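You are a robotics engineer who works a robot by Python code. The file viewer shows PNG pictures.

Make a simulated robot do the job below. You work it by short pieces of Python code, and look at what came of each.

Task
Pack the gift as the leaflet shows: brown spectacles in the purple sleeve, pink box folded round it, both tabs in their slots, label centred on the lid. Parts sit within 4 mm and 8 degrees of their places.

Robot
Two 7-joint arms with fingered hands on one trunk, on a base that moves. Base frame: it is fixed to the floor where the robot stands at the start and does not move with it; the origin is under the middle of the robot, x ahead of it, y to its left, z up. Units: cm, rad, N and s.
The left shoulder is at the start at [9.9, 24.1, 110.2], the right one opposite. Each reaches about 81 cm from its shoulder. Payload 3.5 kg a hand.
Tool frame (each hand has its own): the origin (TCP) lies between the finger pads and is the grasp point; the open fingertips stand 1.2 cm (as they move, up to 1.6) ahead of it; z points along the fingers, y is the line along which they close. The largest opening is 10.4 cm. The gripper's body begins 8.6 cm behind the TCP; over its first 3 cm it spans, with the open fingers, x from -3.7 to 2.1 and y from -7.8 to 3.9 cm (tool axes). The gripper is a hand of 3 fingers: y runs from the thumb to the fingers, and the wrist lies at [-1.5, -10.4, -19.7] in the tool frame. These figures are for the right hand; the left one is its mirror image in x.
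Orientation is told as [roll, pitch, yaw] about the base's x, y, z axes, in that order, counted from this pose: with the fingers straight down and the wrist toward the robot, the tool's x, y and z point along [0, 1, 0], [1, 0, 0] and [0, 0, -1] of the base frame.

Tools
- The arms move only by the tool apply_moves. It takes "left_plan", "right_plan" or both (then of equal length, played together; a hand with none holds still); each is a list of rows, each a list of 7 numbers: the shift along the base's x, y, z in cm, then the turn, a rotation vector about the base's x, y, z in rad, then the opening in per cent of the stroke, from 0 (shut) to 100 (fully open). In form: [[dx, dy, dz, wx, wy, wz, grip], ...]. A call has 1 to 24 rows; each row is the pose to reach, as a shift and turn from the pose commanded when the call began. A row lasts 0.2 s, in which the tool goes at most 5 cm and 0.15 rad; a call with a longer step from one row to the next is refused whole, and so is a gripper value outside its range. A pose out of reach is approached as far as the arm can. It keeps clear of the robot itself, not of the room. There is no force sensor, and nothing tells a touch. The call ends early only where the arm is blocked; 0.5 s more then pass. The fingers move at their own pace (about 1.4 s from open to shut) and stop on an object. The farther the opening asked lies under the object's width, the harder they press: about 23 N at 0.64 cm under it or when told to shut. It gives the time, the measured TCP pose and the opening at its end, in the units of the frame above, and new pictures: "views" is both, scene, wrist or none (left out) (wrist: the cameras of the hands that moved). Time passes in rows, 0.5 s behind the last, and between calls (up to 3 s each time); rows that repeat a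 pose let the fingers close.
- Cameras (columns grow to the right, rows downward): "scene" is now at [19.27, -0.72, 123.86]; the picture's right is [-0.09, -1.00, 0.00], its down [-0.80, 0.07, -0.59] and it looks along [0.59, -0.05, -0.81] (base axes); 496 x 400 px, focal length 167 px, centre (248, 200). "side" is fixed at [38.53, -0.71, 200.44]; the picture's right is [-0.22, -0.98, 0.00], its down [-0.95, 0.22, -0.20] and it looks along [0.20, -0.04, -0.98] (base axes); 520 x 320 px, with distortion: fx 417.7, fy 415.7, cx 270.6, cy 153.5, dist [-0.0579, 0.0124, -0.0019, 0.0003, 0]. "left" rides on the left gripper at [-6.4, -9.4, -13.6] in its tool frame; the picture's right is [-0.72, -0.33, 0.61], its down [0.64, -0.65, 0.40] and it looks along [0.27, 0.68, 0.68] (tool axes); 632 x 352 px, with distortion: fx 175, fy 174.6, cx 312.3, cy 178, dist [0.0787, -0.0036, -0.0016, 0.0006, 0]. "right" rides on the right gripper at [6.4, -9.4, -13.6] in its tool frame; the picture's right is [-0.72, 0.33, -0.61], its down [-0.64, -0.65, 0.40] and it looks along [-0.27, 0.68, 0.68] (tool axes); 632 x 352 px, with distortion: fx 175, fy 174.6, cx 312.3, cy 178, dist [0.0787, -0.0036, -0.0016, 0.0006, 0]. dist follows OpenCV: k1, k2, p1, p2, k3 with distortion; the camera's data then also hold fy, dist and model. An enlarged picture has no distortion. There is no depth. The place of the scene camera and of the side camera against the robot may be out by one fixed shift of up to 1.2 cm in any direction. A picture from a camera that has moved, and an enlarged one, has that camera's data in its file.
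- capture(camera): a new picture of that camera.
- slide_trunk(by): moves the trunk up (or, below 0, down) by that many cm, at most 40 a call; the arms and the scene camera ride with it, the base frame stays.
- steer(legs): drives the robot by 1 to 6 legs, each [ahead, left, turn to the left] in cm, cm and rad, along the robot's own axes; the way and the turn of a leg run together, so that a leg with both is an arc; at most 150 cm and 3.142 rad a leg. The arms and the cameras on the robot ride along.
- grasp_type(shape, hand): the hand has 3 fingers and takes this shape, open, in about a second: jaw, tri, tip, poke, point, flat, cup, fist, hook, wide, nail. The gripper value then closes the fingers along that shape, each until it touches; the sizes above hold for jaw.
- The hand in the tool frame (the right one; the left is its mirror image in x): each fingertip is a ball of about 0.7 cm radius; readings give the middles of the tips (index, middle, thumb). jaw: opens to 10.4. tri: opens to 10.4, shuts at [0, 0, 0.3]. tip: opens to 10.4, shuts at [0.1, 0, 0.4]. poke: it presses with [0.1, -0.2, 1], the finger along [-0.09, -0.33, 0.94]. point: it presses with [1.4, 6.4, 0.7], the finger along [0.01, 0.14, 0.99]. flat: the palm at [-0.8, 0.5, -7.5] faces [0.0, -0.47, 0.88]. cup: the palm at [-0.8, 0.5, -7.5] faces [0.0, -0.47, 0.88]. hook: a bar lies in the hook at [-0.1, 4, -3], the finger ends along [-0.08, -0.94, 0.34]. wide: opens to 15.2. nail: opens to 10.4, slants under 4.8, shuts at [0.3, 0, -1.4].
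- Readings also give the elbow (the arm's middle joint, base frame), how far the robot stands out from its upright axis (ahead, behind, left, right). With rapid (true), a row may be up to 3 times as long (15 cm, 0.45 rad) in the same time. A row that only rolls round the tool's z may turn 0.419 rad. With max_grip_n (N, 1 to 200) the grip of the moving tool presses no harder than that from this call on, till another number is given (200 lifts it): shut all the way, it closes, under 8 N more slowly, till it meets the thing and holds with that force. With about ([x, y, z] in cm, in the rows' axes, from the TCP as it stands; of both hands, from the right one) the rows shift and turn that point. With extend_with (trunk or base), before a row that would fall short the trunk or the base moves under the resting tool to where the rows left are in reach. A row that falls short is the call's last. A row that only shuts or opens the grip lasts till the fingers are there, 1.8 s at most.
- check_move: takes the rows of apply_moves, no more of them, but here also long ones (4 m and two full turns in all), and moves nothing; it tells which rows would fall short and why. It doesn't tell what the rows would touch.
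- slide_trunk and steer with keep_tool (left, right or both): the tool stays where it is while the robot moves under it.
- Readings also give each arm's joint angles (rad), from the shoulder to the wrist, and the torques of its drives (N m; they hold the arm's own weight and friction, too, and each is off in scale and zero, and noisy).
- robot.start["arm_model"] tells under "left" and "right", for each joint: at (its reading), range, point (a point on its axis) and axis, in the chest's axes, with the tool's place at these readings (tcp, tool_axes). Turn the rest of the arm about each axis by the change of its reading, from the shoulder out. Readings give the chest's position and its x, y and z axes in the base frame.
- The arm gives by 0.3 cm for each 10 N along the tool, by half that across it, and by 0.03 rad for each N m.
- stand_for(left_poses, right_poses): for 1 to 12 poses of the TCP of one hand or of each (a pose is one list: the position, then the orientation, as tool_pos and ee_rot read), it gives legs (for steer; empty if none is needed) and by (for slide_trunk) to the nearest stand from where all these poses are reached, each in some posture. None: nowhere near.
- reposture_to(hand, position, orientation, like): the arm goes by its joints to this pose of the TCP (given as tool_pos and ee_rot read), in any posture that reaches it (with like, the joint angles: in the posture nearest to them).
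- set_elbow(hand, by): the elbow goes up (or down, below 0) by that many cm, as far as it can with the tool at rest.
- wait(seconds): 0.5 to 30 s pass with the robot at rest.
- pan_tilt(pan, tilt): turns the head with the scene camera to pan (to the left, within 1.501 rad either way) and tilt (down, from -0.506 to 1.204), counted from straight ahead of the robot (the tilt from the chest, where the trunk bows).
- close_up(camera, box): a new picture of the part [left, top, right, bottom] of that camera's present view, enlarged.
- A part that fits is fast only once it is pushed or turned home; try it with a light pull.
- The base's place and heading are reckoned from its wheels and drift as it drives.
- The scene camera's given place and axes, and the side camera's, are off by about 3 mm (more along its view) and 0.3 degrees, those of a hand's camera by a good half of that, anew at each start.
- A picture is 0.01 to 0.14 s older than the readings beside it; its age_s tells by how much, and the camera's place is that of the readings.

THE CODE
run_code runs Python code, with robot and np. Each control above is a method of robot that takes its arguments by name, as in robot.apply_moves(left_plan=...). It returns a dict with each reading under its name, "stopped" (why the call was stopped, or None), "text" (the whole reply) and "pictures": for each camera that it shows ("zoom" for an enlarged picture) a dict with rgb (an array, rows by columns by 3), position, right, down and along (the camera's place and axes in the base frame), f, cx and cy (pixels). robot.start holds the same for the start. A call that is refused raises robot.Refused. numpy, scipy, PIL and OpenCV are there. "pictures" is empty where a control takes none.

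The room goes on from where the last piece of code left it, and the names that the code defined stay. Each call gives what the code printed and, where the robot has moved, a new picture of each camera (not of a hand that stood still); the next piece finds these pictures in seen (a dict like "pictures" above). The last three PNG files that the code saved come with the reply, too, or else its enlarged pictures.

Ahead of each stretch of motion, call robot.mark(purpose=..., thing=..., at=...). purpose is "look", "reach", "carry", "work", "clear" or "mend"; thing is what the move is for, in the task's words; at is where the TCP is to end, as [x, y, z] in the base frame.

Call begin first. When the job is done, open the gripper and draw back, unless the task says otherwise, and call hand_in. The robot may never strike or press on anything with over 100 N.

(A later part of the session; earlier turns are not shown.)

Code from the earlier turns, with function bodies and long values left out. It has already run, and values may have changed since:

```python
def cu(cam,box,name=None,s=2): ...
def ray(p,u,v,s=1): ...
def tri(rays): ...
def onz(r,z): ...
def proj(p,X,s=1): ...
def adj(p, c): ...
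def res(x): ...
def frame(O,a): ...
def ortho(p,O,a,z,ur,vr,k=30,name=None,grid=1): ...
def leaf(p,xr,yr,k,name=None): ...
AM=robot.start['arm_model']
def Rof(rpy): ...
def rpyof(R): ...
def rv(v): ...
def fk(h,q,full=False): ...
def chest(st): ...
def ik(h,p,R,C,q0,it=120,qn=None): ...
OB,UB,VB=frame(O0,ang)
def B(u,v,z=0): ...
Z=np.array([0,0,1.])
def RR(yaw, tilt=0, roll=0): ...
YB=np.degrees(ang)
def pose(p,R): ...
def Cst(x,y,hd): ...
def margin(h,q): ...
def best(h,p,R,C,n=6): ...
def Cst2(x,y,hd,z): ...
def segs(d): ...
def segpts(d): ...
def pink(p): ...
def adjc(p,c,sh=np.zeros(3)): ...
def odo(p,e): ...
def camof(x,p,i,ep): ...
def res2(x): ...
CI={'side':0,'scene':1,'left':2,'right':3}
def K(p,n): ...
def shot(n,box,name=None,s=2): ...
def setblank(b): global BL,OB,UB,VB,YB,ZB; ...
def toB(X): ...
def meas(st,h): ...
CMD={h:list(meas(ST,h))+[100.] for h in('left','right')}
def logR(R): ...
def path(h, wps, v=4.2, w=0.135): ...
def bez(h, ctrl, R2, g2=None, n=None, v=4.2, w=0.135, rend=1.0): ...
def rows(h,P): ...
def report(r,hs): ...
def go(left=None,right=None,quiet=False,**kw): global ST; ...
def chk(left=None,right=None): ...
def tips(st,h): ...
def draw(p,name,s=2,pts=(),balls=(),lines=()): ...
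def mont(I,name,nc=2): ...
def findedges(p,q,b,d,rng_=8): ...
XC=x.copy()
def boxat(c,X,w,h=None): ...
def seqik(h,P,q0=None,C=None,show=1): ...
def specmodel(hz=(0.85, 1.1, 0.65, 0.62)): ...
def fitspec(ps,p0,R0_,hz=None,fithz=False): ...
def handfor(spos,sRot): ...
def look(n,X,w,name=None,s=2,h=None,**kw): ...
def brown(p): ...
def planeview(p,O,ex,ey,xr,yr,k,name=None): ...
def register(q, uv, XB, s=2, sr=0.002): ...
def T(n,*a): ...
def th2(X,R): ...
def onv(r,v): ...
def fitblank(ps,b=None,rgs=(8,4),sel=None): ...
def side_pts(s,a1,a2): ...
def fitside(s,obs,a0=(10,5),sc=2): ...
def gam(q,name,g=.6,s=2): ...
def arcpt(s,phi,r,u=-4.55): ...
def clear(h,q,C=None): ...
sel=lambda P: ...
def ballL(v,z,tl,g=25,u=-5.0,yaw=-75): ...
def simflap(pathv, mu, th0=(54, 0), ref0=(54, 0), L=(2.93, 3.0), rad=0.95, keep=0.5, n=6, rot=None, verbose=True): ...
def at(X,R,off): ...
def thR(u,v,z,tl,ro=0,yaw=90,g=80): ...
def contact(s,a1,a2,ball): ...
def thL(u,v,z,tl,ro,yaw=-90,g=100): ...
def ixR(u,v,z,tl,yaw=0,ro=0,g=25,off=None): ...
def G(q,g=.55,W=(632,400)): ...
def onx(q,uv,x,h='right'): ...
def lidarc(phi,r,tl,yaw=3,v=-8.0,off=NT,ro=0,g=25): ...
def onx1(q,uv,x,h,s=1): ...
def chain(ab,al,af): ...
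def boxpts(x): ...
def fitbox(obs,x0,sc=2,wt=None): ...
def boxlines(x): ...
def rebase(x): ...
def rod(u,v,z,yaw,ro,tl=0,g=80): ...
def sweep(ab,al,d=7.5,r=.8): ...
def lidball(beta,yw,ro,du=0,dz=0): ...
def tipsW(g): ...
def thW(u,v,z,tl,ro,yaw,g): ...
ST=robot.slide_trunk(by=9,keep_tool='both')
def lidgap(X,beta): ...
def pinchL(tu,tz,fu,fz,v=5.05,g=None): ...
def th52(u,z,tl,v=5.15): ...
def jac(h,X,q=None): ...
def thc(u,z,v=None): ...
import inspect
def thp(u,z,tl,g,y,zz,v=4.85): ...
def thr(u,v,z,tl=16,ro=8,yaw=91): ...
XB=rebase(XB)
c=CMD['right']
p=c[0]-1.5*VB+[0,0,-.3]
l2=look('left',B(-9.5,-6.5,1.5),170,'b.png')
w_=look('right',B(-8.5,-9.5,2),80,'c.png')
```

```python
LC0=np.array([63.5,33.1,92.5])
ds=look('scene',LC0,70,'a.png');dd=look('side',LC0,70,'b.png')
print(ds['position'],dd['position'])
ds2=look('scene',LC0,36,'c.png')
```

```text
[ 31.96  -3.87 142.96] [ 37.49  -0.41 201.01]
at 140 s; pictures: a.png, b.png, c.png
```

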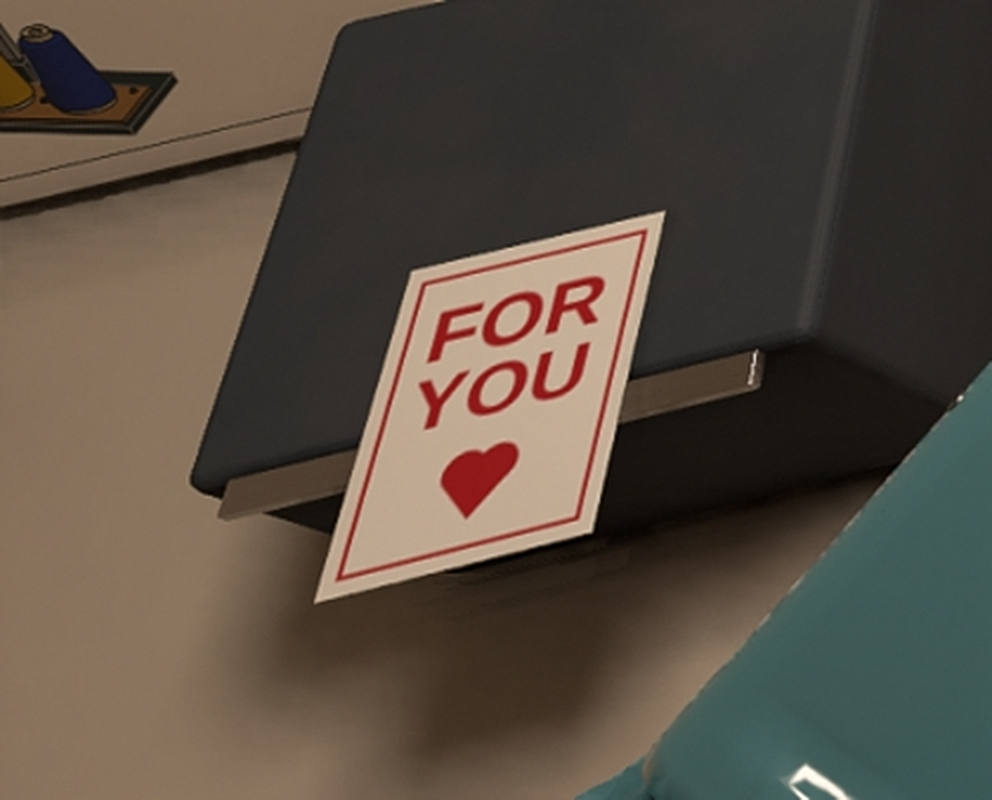

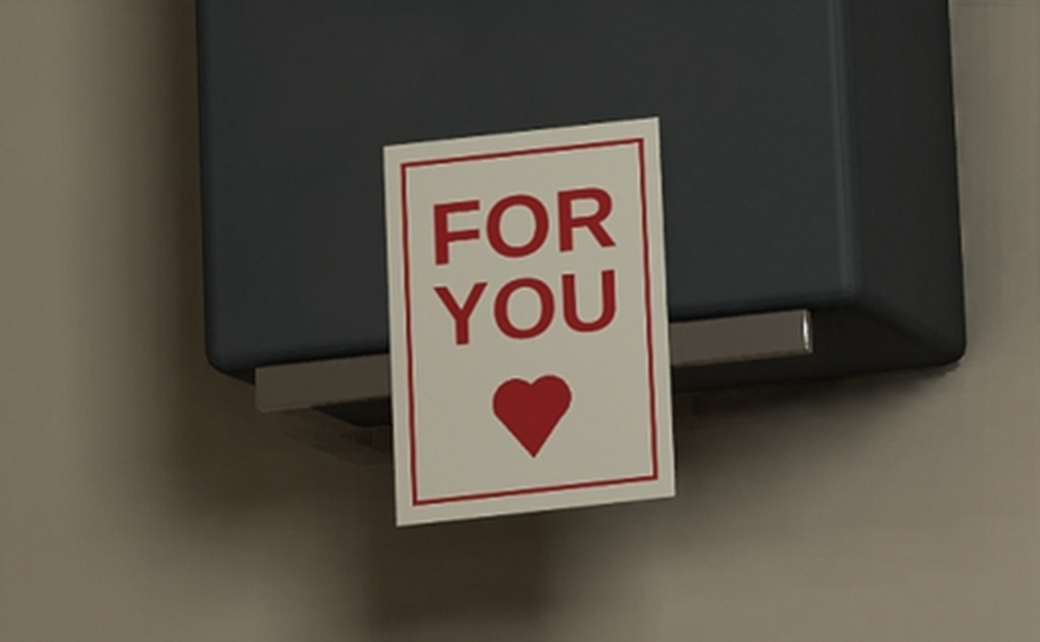

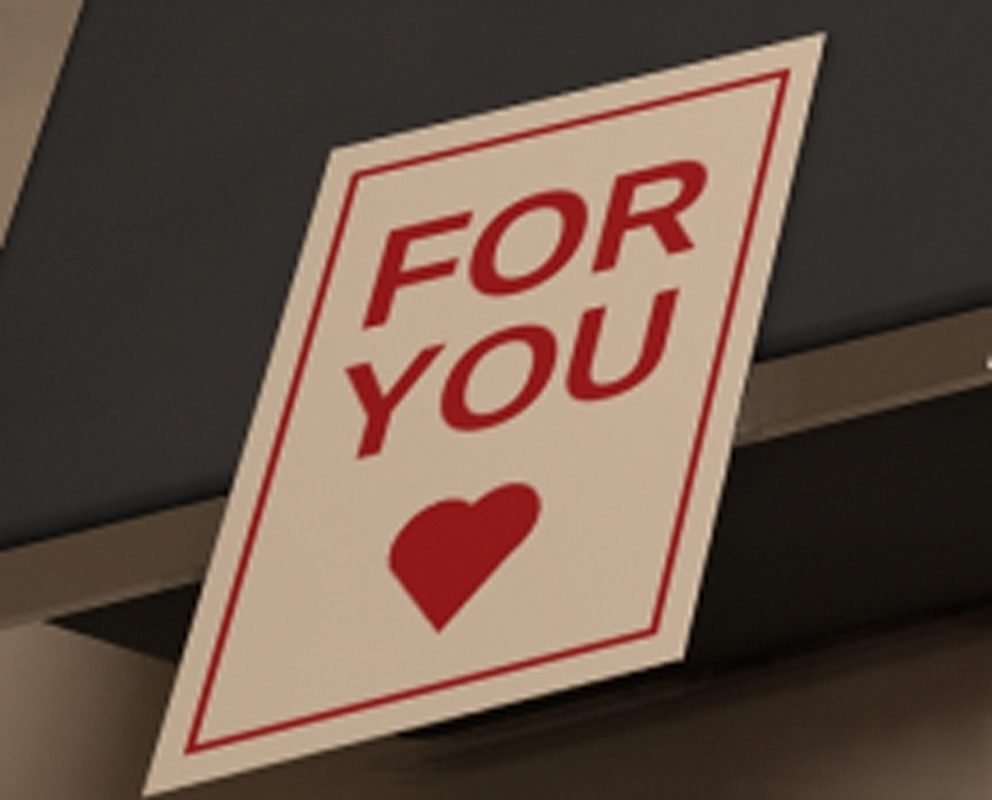

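```python
cs={'FL':((411,271),(383,147)),'FR':((665,211),(659,117)),'NR':((594,532),(676,496)),'NL':((314,604),(397,527))}
LBL={}
for k,(a,b) in cs.items():
    X,e=tri([ray(ds,*a,2),ray(dd,*b,2)]);LBL[k]=X;print(k,X,np.array(e))
for k,(a,b) in {'lipL':((220,520),(257,412)),'lipR':((762,388),(812,351)),'lipLb':((226,486),(255,370)),'lipRb':((762,350),(810,310))}.items():
    X,e=tri([ray(ds,*a,2),ray(dd,*b,2)]);LBL[k]=X;print(k,X,np.array(e))
LCn=np.mean([LBL[k] for k in cs],0);d=LBL['FL']+LBL['FR']-LBL['NL']-LBL['NR'];print(LCn,np.degrees(np.arctan2(d[1],d[0])),np.linalg.norm(d)/2,np.linalg.norm(LBL['FL']-LBL['FR']))
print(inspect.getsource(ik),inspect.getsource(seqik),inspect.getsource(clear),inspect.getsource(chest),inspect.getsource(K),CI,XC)
```

```text
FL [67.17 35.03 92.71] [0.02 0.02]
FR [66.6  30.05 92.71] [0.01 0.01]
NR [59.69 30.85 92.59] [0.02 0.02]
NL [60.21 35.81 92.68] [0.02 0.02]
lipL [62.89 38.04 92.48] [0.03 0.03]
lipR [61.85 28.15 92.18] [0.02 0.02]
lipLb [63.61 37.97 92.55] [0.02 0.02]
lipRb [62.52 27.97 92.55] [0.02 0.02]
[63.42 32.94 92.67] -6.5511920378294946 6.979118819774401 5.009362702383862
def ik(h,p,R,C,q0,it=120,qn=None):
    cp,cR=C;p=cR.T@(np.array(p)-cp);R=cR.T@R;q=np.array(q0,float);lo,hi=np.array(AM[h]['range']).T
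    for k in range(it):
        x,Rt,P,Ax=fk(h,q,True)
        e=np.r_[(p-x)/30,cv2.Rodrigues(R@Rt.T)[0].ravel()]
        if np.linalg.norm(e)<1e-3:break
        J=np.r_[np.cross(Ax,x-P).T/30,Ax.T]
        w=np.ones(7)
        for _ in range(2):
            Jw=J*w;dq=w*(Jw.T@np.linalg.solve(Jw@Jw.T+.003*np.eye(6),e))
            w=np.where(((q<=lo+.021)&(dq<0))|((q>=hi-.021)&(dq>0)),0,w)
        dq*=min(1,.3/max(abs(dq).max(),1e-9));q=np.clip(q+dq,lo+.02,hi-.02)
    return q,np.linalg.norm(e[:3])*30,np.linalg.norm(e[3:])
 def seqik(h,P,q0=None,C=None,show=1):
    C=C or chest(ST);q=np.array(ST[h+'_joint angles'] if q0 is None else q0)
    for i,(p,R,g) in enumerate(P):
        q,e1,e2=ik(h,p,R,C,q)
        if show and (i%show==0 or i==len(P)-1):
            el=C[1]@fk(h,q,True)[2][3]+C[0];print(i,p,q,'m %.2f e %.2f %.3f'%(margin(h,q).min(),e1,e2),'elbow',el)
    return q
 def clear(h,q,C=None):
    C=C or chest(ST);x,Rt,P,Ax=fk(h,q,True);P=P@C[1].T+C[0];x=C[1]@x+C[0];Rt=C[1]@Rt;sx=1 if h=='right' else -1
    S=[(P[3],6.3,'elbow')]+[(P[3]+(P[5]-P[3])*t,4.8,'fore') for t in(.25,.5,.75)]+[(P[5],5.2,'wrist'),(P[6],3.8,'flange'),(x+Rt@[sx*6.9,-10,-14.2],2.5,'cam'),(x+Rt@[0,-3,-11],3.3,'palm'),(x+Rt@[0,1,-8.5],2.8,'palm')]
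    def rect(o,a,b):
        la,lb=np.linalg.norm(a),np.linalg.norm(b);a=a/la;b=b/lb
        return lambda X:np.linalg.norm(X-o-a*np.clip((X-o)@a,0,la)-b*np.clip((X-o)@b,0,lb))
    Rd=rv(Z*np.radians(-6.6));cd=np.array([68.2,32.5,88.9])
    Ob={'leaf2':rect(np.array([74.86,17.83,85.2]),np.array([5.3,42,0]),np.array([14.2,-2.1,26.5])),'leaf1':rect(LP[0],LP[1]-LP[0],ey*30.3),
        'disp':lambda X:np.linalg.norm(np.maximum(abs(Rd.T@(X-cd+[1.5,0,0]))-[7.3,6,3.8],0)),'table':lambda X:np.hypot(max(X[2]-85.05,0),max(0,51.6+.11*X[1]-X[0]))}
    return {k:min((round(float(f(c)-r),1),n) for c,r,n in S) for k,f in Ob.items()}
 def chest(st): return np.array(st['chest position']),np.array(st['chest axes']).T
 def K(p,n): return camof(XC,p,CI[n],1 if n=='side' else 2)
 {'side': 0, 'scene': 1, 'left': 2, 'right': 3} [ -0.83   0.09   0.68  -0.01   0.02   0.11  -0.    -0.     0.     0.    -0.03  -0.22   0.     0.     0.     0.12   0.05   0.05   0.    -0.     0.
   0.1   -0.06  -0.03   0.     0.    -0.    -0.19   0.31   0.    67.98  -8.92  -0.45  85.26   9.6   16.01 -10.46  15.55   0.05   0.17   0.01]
at 140 s; pictures: none, as the robot has not moved
```

```python
IO90=[.05,5.41,.34]
def r90(u,v,z,tl=8): return ixR(u,v,z,tl,91,9,90,IO90)
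PR=path('right',[r90(-7.9,-3.2,4.6)+(2,),r90(-7.9,-3.2,3.2)+(3,),r90(-7.9,-3.2,3.2)+(3,),r90(-7.9,-3.2,5.2)+(3,)])
c=CMD['left'];PL=[(c[0],c[1],56)]*5+[(c[0],c[1],70),(c[0]+[0,0,.2],c[1],80),(c[0]+[0,0,.3],c[1],80)]
robot.mark(purpose='work',thing='press the tabs home and let go of the pink box',at=PR[4][0].tolist())
r=go(left=PL,right=PR)
print(toB(tips(ST,'right')),toB(tips(ST,'left')))
l2=look('left',B(-9.5,-6.5,1.5),170,'b.png');gam(l2,'b.png',.5)
w_=look('right',B(-8.5,-9.5,2),80,'c.png');gam(w_,'c.png',.55)
s_=look('scene',B(-5,0,1.5),90,'a.png')
```

```text
t 142.5 stopped None
left tcp [67.8  -2.5  87.18] inB [-4.92  4.81  1.92] err [-0.21  0.14 -0.13] roterr [-0.27 -0.18 -0.05] w 12.29 
  tips [[-0.6, 6.68, -0.17], [1.1, 6.73, -0.08], [0.03, -6.85, -0.26]] 
  q [0.279, 0.365, -0.649, 1.93, 0.061, -1.199, 0.579] tau [5.24, 0.67, 3.79, 5.63, -0.14, 0.44, -0.12] elbow [42.7, 28.28, 100.65]
right tcp [ 58.76 -12.95  89.98] inB [-7.57 -8.75  4.72] err [ 0.14 -0.25 -0.06] roterr [0.22 0.03 0.01] w 9.56 
  tips [[-0.06, 5.24, 0.34], [-0.89, -0.46, -4.66], [-0.02, -5.58, 0.28]] 
  q [1.229, 0.593, -1.707, 1.686, 1.646, -0.539, -0.435] tau [11.59, 0.42, 5.16, 2.17, 0.18, 0.51, 0.08] elbow [37.64, -45.11, 117.15]
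[[ -7.54  -3.52   5.11]
 [ -5.95  -9.84   9.07]
 [ -7.62 -14.24   3.66]] [[  1.72   4.43   2.78]
 [  1.73   6.13   2.65]
 [-11.76   4.62   1.49]]
at 142 s; pictures: scene, right, left, side, b.png, c.png, a.png
```

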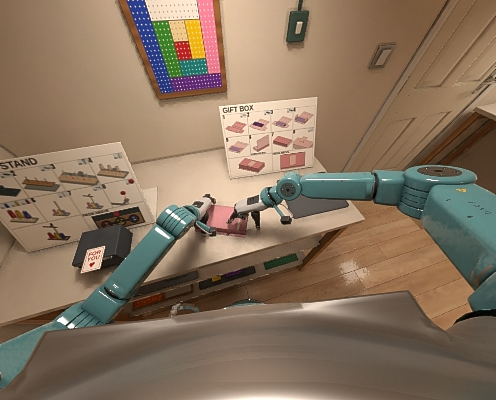

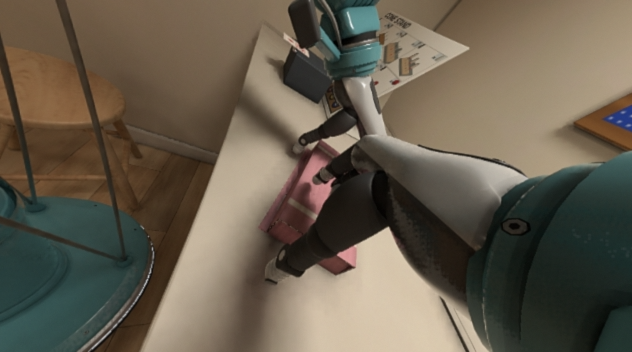

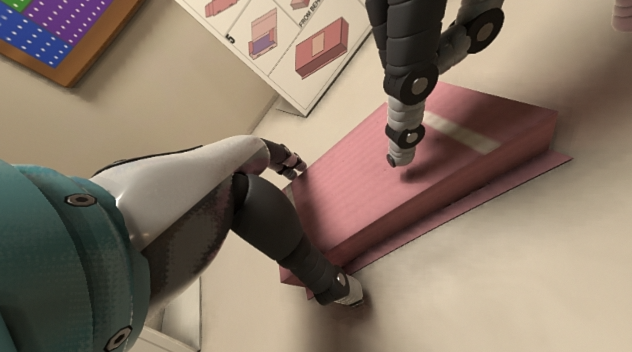

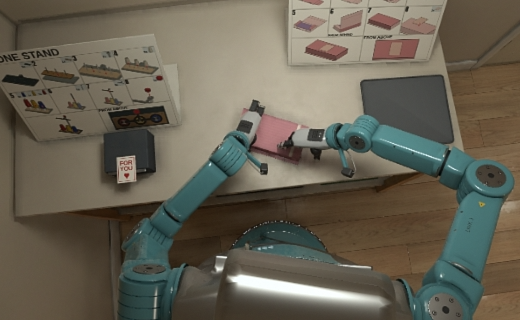

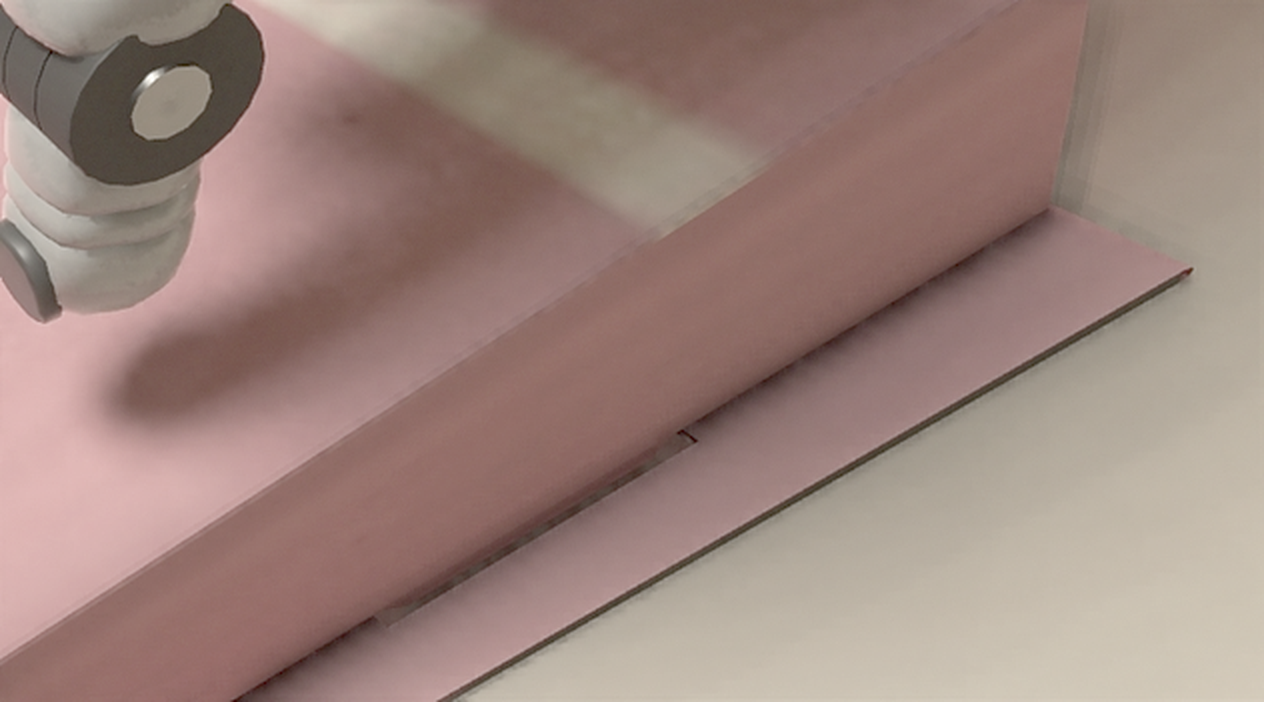

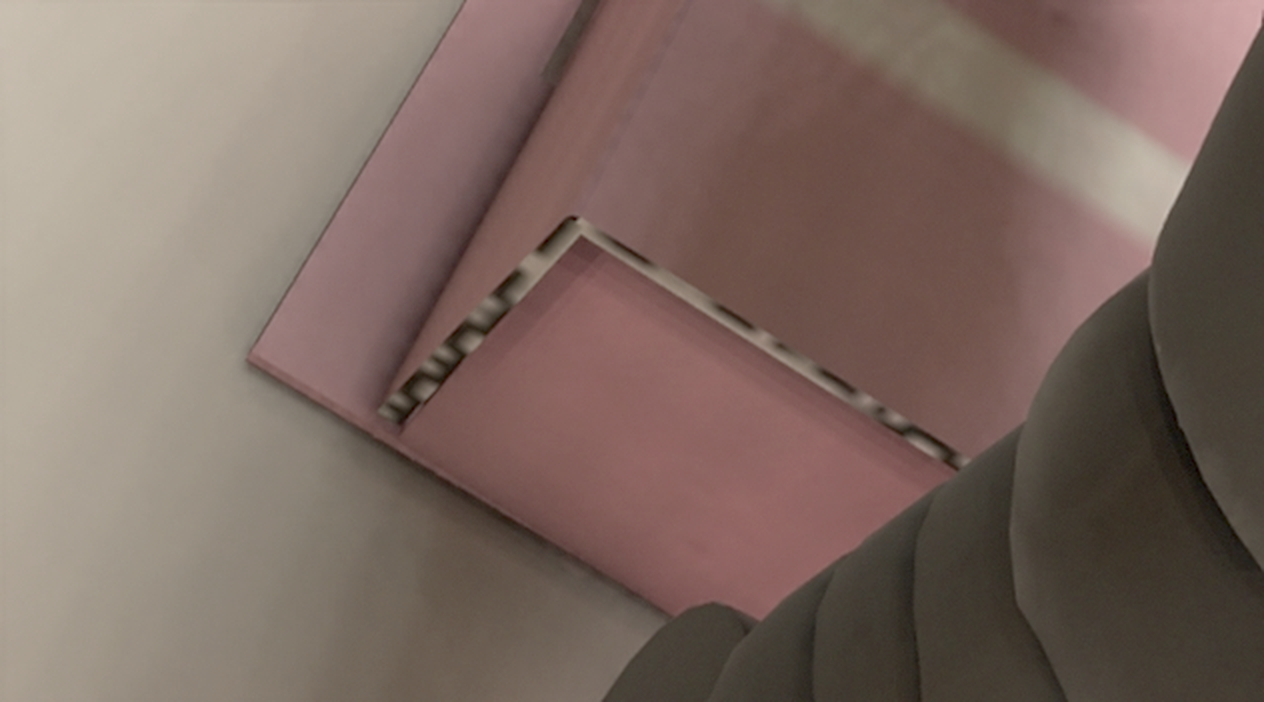

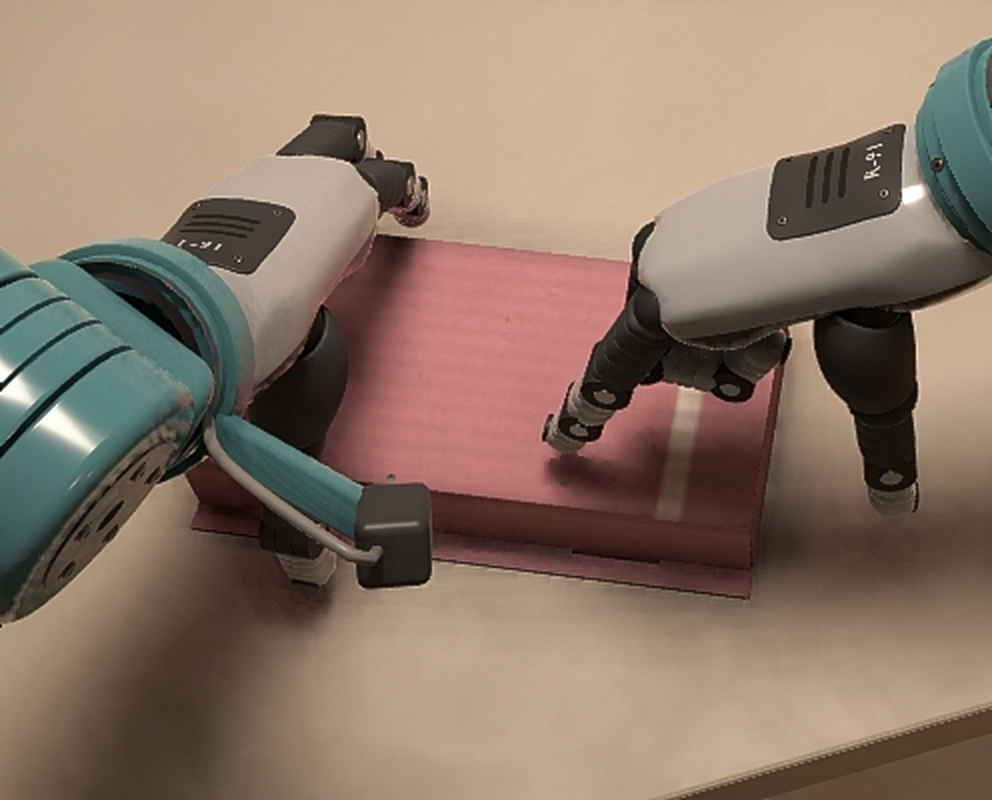

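```python
YL=-6.55;EL=np.array([np.cos(np.radians(YL)),np.sin(np.radians(YL)),0]);FL_=np.cross(Z,EL)
LEAN=8
RLb=rv(FL_*np.radians(-LEAN))@RR(YL-90)
print(RLb)
GP=LCn-2.3*EL
TB=np.array([0,0,.45])
pG=at(GP,RLb,TB);pH=pG+[0,0,5]-.5*EL
c=CMD['left']
PL=path('left',[(c[0]+[0,0,3.6],None,80)])
sv=CMD['left'];CMD['left']=list(PL[-1])
PL+=bez('left',[c[0]+[2,0,12],np.array([70,22,100.]),pH],RLb,80,rend=.9)
CMD['left']=sv
q=seqik('left',PL+[(pG,RLb,60)])
print(clear('left',q));chk(left=PL+[(pG,RLb,60)])
Rpl=RR(YB-90);ppl=B(-7,0,4.4)
seqik('left',[(pH,RLb,0)]+[(pH+(ppl+[0,0,8]-pH)*t+[5*np.sin(np.pi*t),0,0],rv(logR(Rpl@RLb.T)*t)@RLb,0) for t in np.linspace(0,1,7)]+[(ppl,Rpl,0)],q0=q)
```

```text
[[ 0.98 -0.11  0.14]
 [-0.11 -0.99 -0.02]
 [ 0.14 -0.   -0.99]]
0 [68.01 -2.64 90.91] [ 0.33  0.36 -0.63  2.01  0.1  -1.32  0.57] m 0.51 e 0.00 0.000 elbow [ 44.25  27.72 101.12]
1 [68.78 -0.9  94.38] [ 0.39  0.45 -0.59  2.08  0.3  -1.36  0.44] m 0.43 e 0.00 0.000 elbow [ 46.47  29.97 102.79]
2 [69.06  2.62 96.39] [ 0.4   0.6  -0.52  2.14  0.52 -1.32  0.31] m 0.37 e 0.00 0.000 elbow [ 47.21  34.   104.89]
3 [68.98  6.53 97.57] [ 0.37  0.76 -0.44  2.17  0.74 -1.24  0.15] m 0.34 e 0.01 0.000 elbow [ 46.93  38.32 107.49]
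4 [68.64 10.53 98.3 ] [ 0.31  0.93 -0.35  2.17  0.97 -1.14 -0.04] m 0.34 e 0.01 0.000 elbow [ 45.95  42.39 110.69]
5 [68.06 14.55 98.73] [ 0.21  1.1  -0.26  2.15  1.21 -1.02 -0.27] m 0.36 e 0.01 0.000 elbow [ 44.58  45.86 114.46]
6 [67.24 18.54 98.94] [ 0.04  1.26 -0.14  2.11  1.48 -0.92 -0.56] m 0.40 e 0.02 0.000 elbow [ 43.16  48.52 118.81]
7 [66.13 22.47 98.97] [-0.33  1.4   0.16  2.06  1.75 -0.86 -0.9 ] m 0.45 e 0.00 0.000 elbow [ 41.79  50.16 122.98]
8 [64.71 26.29 98.84] [-0.52  1.28  0.43  2.01  1.81 -1.07 -1.15] m 0.50 e 0.00 0.000 elbow [ 39.01  50.43 120.82]
9 [62.89 29.93 98.56] [-0.59  1.19  0.58  1.97  1.83 -1.26 -1.37] m 0.55 e 0.02 0.000 elbow [ 36.68  50.39 119.18]
10 [60.57 33.26 98.12] [-0.68  1.06  0.73  1.96  1.81 -1.38 -1.45] m 0.47 e 0.01 0.000 elbow [ 33.25  50.06 117.42]
11 [61.07 33.21 93.12] [-0.63  1.07  0.54  1.87  1.78 -1.26 -1.55] m 0.52 e 0.01 0.000 elbow [ 33.98  49.78 116.82]
{'leaf2': (19.7, 'palm'), 'leaf1': (54.8, 'palm'), 'disp': (6.0, 'palm'), 'table': (13.7, 'palm')}
12 rows; every row is in reach
left fingertips at the last pose, as now bent (base frame): [[59.5, 26.8, 93.2], [61.2, 26.5, 93.4], [61.6, 40.1, 93.4]]
0 [60.57 33.26 98.12] [-0.71  1.07  0.74  1.96  1.83 -1.36 -1.46] m 0.45 e 0.01 0.000 elbow [ 33.29  50.23 117.88]
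1 [60.57 33.26 98.12] [-0.71  1.07  0.74  1.96  1.83 -1.36 -1.46] m 0.45 e 0.01 0.000 elbow [ 33.29  50.23 117.88]
2 [63.58 26.78 98.04] [-0.5   1.36  0.35  1.96  1.92 -1.11 -1.37] m 0.55 e 0.02 0.001 elbow [ 40.51  50.46 122.55]
3 [65.91 20.3  97.96] [-0.8   1.94  0.33  1.91  2.44 -0.67 -1.6 ] m 0.35 e 0.00 0.000 elbow [ 50.79  45.37 133.84]
4 [67.09 13.81 97.89] [-1.    2.17  0.51  1.85  2.57 -0.61 -1.6 ] m 0.16 e 0.00 0.000 elbow [ 55.78  40.12 134.89]
5 [66.93  7.33 97.81] [-1.1   2.36  0.62  1.8   2.64 -0.58 -1.55] m 0.06 e 0.03 0.000 elbow [ 59.05  34.81 135.08]
6 [65.6   0.85 97.74] [-1.13  2.55  0.67  1.76  2.72 -0.54 -1.53] m 0.02 e 0.51 0.008 elbow [ 60.93  29.45 135.59]
7 [63.61 -5.64 97.66] [-1.13  2.55  0.78  1.87  2.55 -0.5  -1.33] m 0.02 e 4.55 0.072 elbow [ 60.93  29.25 135.83]
8 [63.61 -5.64 89.66] [-1.13  2.55  0.61  1.92  2.74 -0.33 -1.61] m 0.02 e 9.23 0.110 elbow [ 60.93  29.57 135.46]
at 142 s; pictures: scene, side
```

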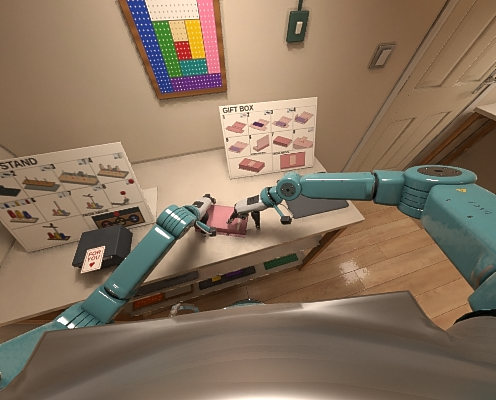

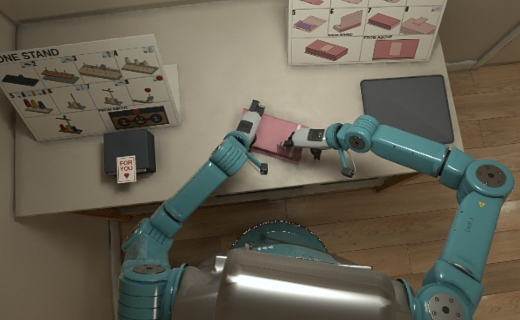

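```python
back=[(pH+(ppl+[0,0,8]-pH)*t,rv(logR(Rpl@RLb.T)*t)@RLb,50) for t in np.linspace(0,1,8)]+[(ppl,Rpl,50)]
r=chk(left=PL+[(pG,RLb,60)]+back)
print(AM['left']['range'])
for q0 in ([.3,.5,-.6,2,.3,-1.3,.4],[.5,.8,-1.,1.8,1.5,-1,-.5]):
    for p,R in ((pG,RLb),(ppl,Rpl)):
        q,e1,e2=ik('left',p,R,chest(ST),q0,it=300);print(q,e1,e2,chest(ST)[1]@fk('left',q,True)[2][3]+chest(ST)[0],clear('left',q))
```

```text
21 rows; every row is in reach
left fingertips at the last pose, as now bent (base frame): [[59.6, -11.0, 89.9], [61.0, -12.0, 89.8], [66.8, 0.4, 89.9]]
[[-1.15192, 2.96706], [-0.40143, 2.56563], [-2.56563, 2.56563], [0.03491, 2.51327], [-2.86234, 2.86234], [-2.00713, 2.00713], [-3.00197, 3.00197]]
[ 0.25  1.77 -0.94  1.87  2.55 -0.67 -2.02] 0.0011613692011258065 4.749973200929986e-05 [ 42.1   50.29 132.4 ] {'leaf2': (19.7, 'palm'), 'leaf1': (54.8, 'palm'), 'disp': (6.0, 'palm'), 'table': (13.7, 'palm')}
[ 0.82  0.44 -0.95  1.5   1.38 -1.32 -1.05] 0.007970820092457948 0.0002407124176117892 [ 55.1   26.29 108.73] {'leaf2': (15.6, 'wrist'), 'leaf1': (25.0, 'palm'), 'disp': (10.2, 'elbow'), 'table': (10.3, 'palm')}
[ 0.31  1.76 -0.98  1.87  2.53 -0.68 -2.  ] 0.003119931165252561 9.173714215786433e-05 [ 41.86  50.41 132.13] {'leaf2': (19.7, 'palm'), 'leaf1': (54.8, 'palm'), 'disp': (6.0, 'palm'), 'table': (13.7, 'palm')}
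[ 0.88  0.48 -1.06  1.5   1.45 -1.25 -1.04] 0.00500280531435542 0.00016216487991132838 [ 56.1   26.89 110.11] {'leaf2': (15.6, 'fore'), 'leaf1': (25.0, 'palm'), 'disp': (11.3, 'elbow'), 'table': (10.3, 'palm')}
at 142 s; pictures: scene, side
```

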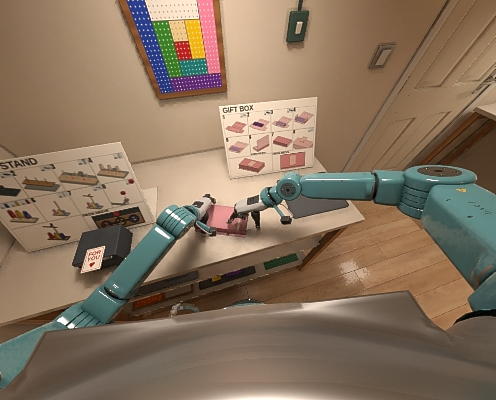

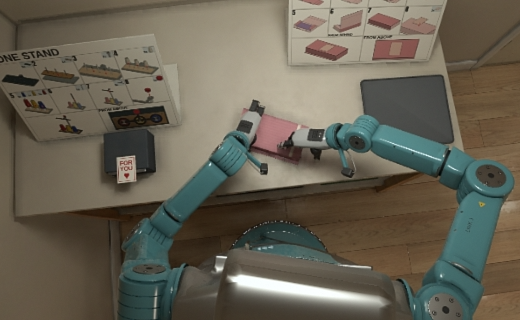

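```python
sd_=K(robot.capture(camera='side')['pictures']['side'],'side');w=onz(ray(sd_,15,215),85.05);print('table corner',w)
assert w[1]>60
robot.mark(purpose='reach',thing='label',at=pG.tolist())
PR=path('right',[ixR(-4,-7,8,4,91,14,90,IO90)+(2,),ixR(0,-11,9,0,91,18,90,IO90)+(2,)])
r=go(left=PL,right=PR)
ST=robot.grasp_type(shape='tip',hand='left');CMD['left'][2]=100;report(ST,['left'])
l_=look('left',LCn,150,'a.png',pts=[LBL[k] for k in LBL])
s_=look('scene',B(-5,0,1.5),80,'b.png');d_=look('side',B(-5,0,1.5),90,'c.png')
```

```text
table corner [59.16 68.52 85.05]
t 145.2 stopped None
left tcp [60.31 33.52 98.03] inB [-29.32  32.34  12.77] err [-0.26  0.26 -0.09] roterr [-0.34  0.02 -0.05] w 12.29 
  tips [[-0.6, 6.68, -0.17], [1.1, 6.73, -0.08], [0.03, -6.85, -0.26]] 
  q [-0.639, 1.019, 0.733, 1.958, 1.792, -1.436, -1.456] tau [0.8, 9.28, 6.75, 2.18, 0.79, -0.03, -0.07] elbow [32.98, 49.4, 116.12]
right tcp [ 61.92 -23.59  94.63] inB [  0.46 -16.42   9.37] err [ 0.18 -0.11  0.06] roterr [ 0.12 -0.01 -0.07] w 9.57 
  tips [[-0.06, 5.24, 0.34], [-0.89, -0.46, -4.66], [-0.02, -5.58, 0.28]] 
  q [1.323, 0.627, -1.567, 1.365, 2.04, -1.018, -0.768] tau [13.53, 0.27, 5.41, 0.86, 0.54, 0.19, 0.04] elbow [37.93, -46.26, 119.79]
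t 146.1 stopped None
left tcp [60.34 33.66 97.99] inB [-29.36  32.48  12.73] err [-0.23  0.4  -0.13] roterr [-0.1   0.16  0.06] w 9.61 
  tips [[0.08, 5.8, 0.24], [0.96, -0.33, -4.23], [-0.01, -5.92, 0.18]] 
  q [-0.637, 1.019, 0.731, 1.96, 1.789, -1.438, -1.45] tau [1.0, 8.26, 6.71, 2.12, 0.78, 0.06, -0.11] elbow [33.13, 49.51, 115.87]
at 148 s; pictures: scene, right, left, side, a.png, b.png, c.png
```

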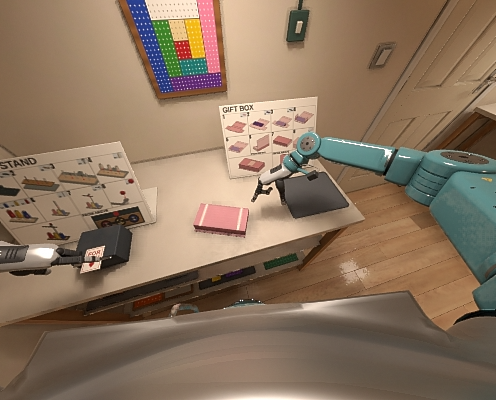

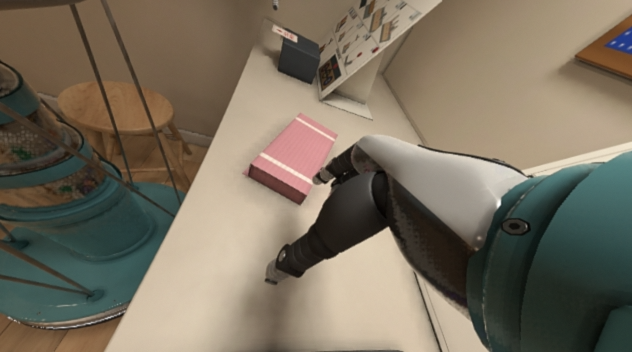

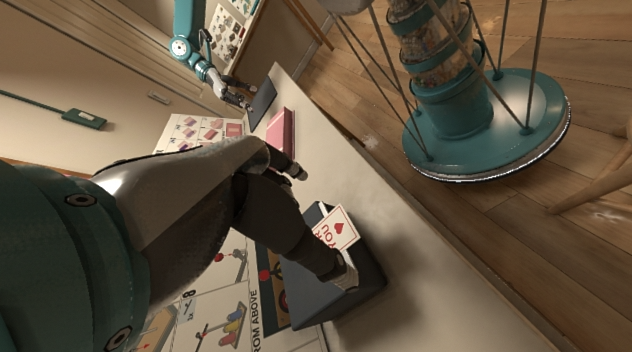

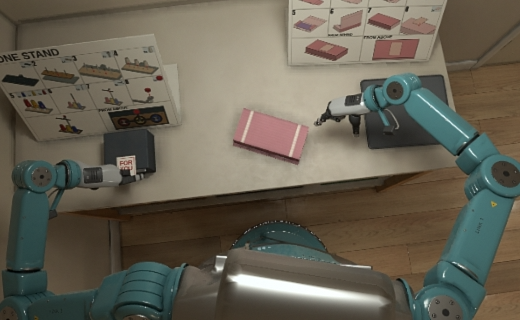

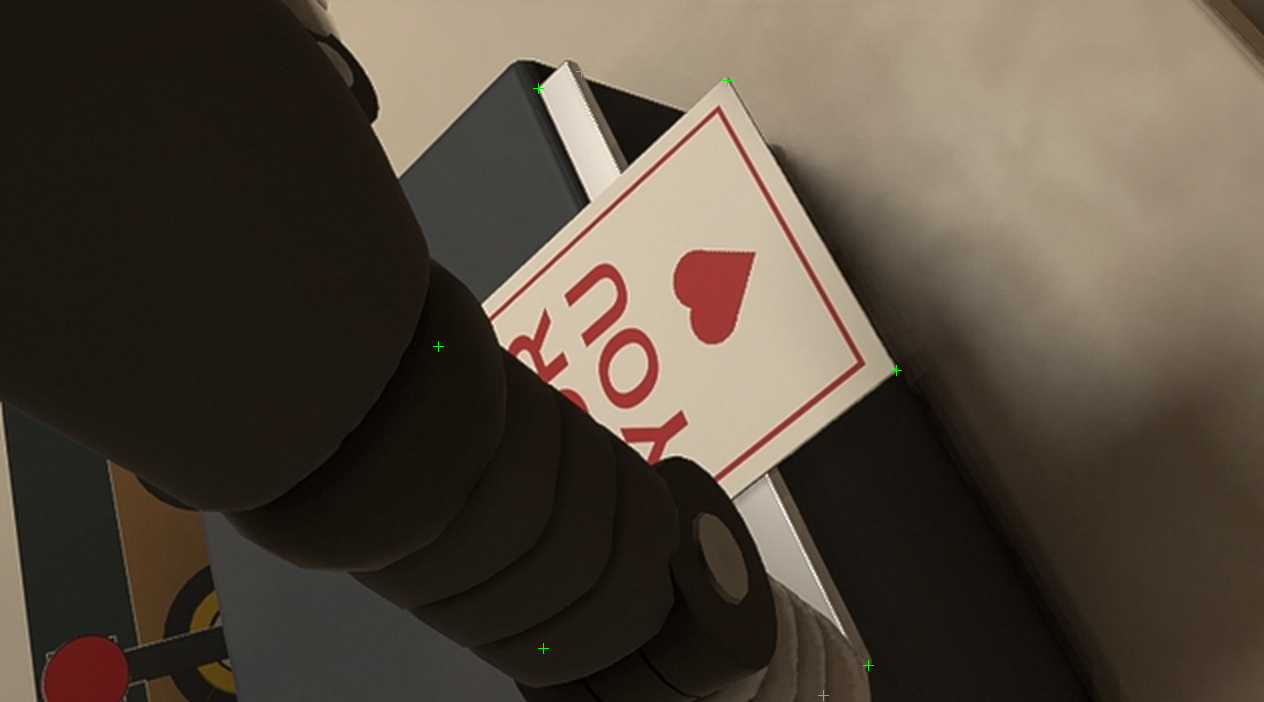

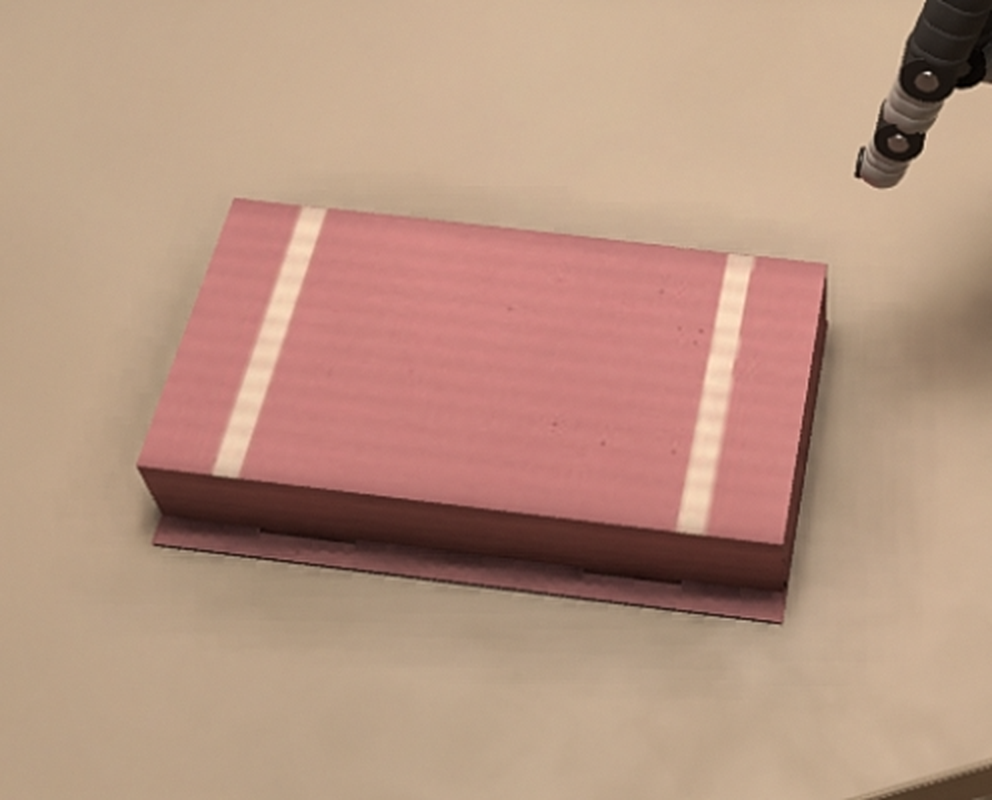

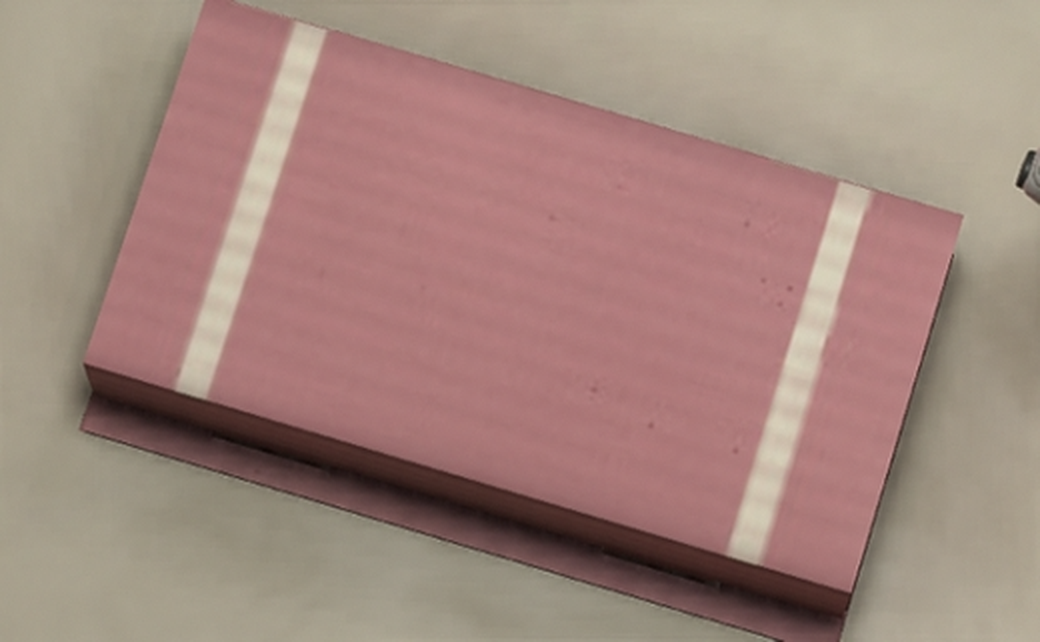

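```python
lw=look('left',B(-5,9.6,1.5),60,'c.png');gam(lw,'c.png',.55)
XB=fitbox([(s_,{'Rtip':(785,588),'Rbn':(782,621),'Rh2':(784,545),'Rh1':(828,265),'Lh1':(235,198),'Lh2':(137,465),'Ltip':(162,514),'Lbn':(153,542)}),(d_,{'Rh1':(963,215),'Rh2':(851,594),'Lh2':(84,362),'Lbn':(80,428),'Ltip':(92,392)})],np.r_[XB[:8],90,90])
print(chain(*XB[3:6]));XB=rebase(XB);print(B(0,0,0),YB)
EO=np.array([.22,-.3,.1])
robot.mark(purpose='reach',thing='label',at=pG.tolist())
r=go(left=path('left',[(pG+EO+[0,0,2]-.3*EL,RLb,70,2),(pG+EO,RLb,62,3)]))
def toL(X): return (np.array(X)-LCn)@np.array([EL,FL_,Z]).T
print(toL(tips(ST,'left')))
l_=look('left',GP,170,'a.png',pts=[LBL[k] for k in LBL],balls=tips(ST,'left')[[0,2]])
w_=look('right',GP,40,'b.png',balls=tips(ST,'left')[[0,2]])
```

```text
base [0.04 0.01 0.05] back,lid,front [87.8 92.7 89. ] L [90. 90.] R [90. 90.] cost 4.2
[[ 0.    0.  ]
 [ 0.12  3.15]
 [-9.44  3.06]
 [-9.46 -0.08]]
[69.72 -9.13 85.26] -29.74203936443348
t 152.0 stopped None
left tcp [61.22 33.07 93.2 ] inB [-28.32  32.43   7.94] err [-0.07  0.16 -0.02] roterr [-0.1   0.16  0.06] w 6.38 
  tips [[-0.07, 3.86, 0.42], [0.93, -0.29, -4.66], [0.04, -3.92, 0.31]] 
  q [-0.569, 1.03, 0.527, 1.868, 1.745, -1.318, -1.534] tau [0.68, 8.8, 7.28, 2.85, 0.72, -0.02, -0.14] elbow [33.86, 49.38, 115.39]
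[[-2.21 -3.98  0.11]
 [-1.91  0.18  5.27]
 [-2.12  3.8   0.22]]
at 152 s; pictures: scene, left, side, c.png, a.png, b.png
```

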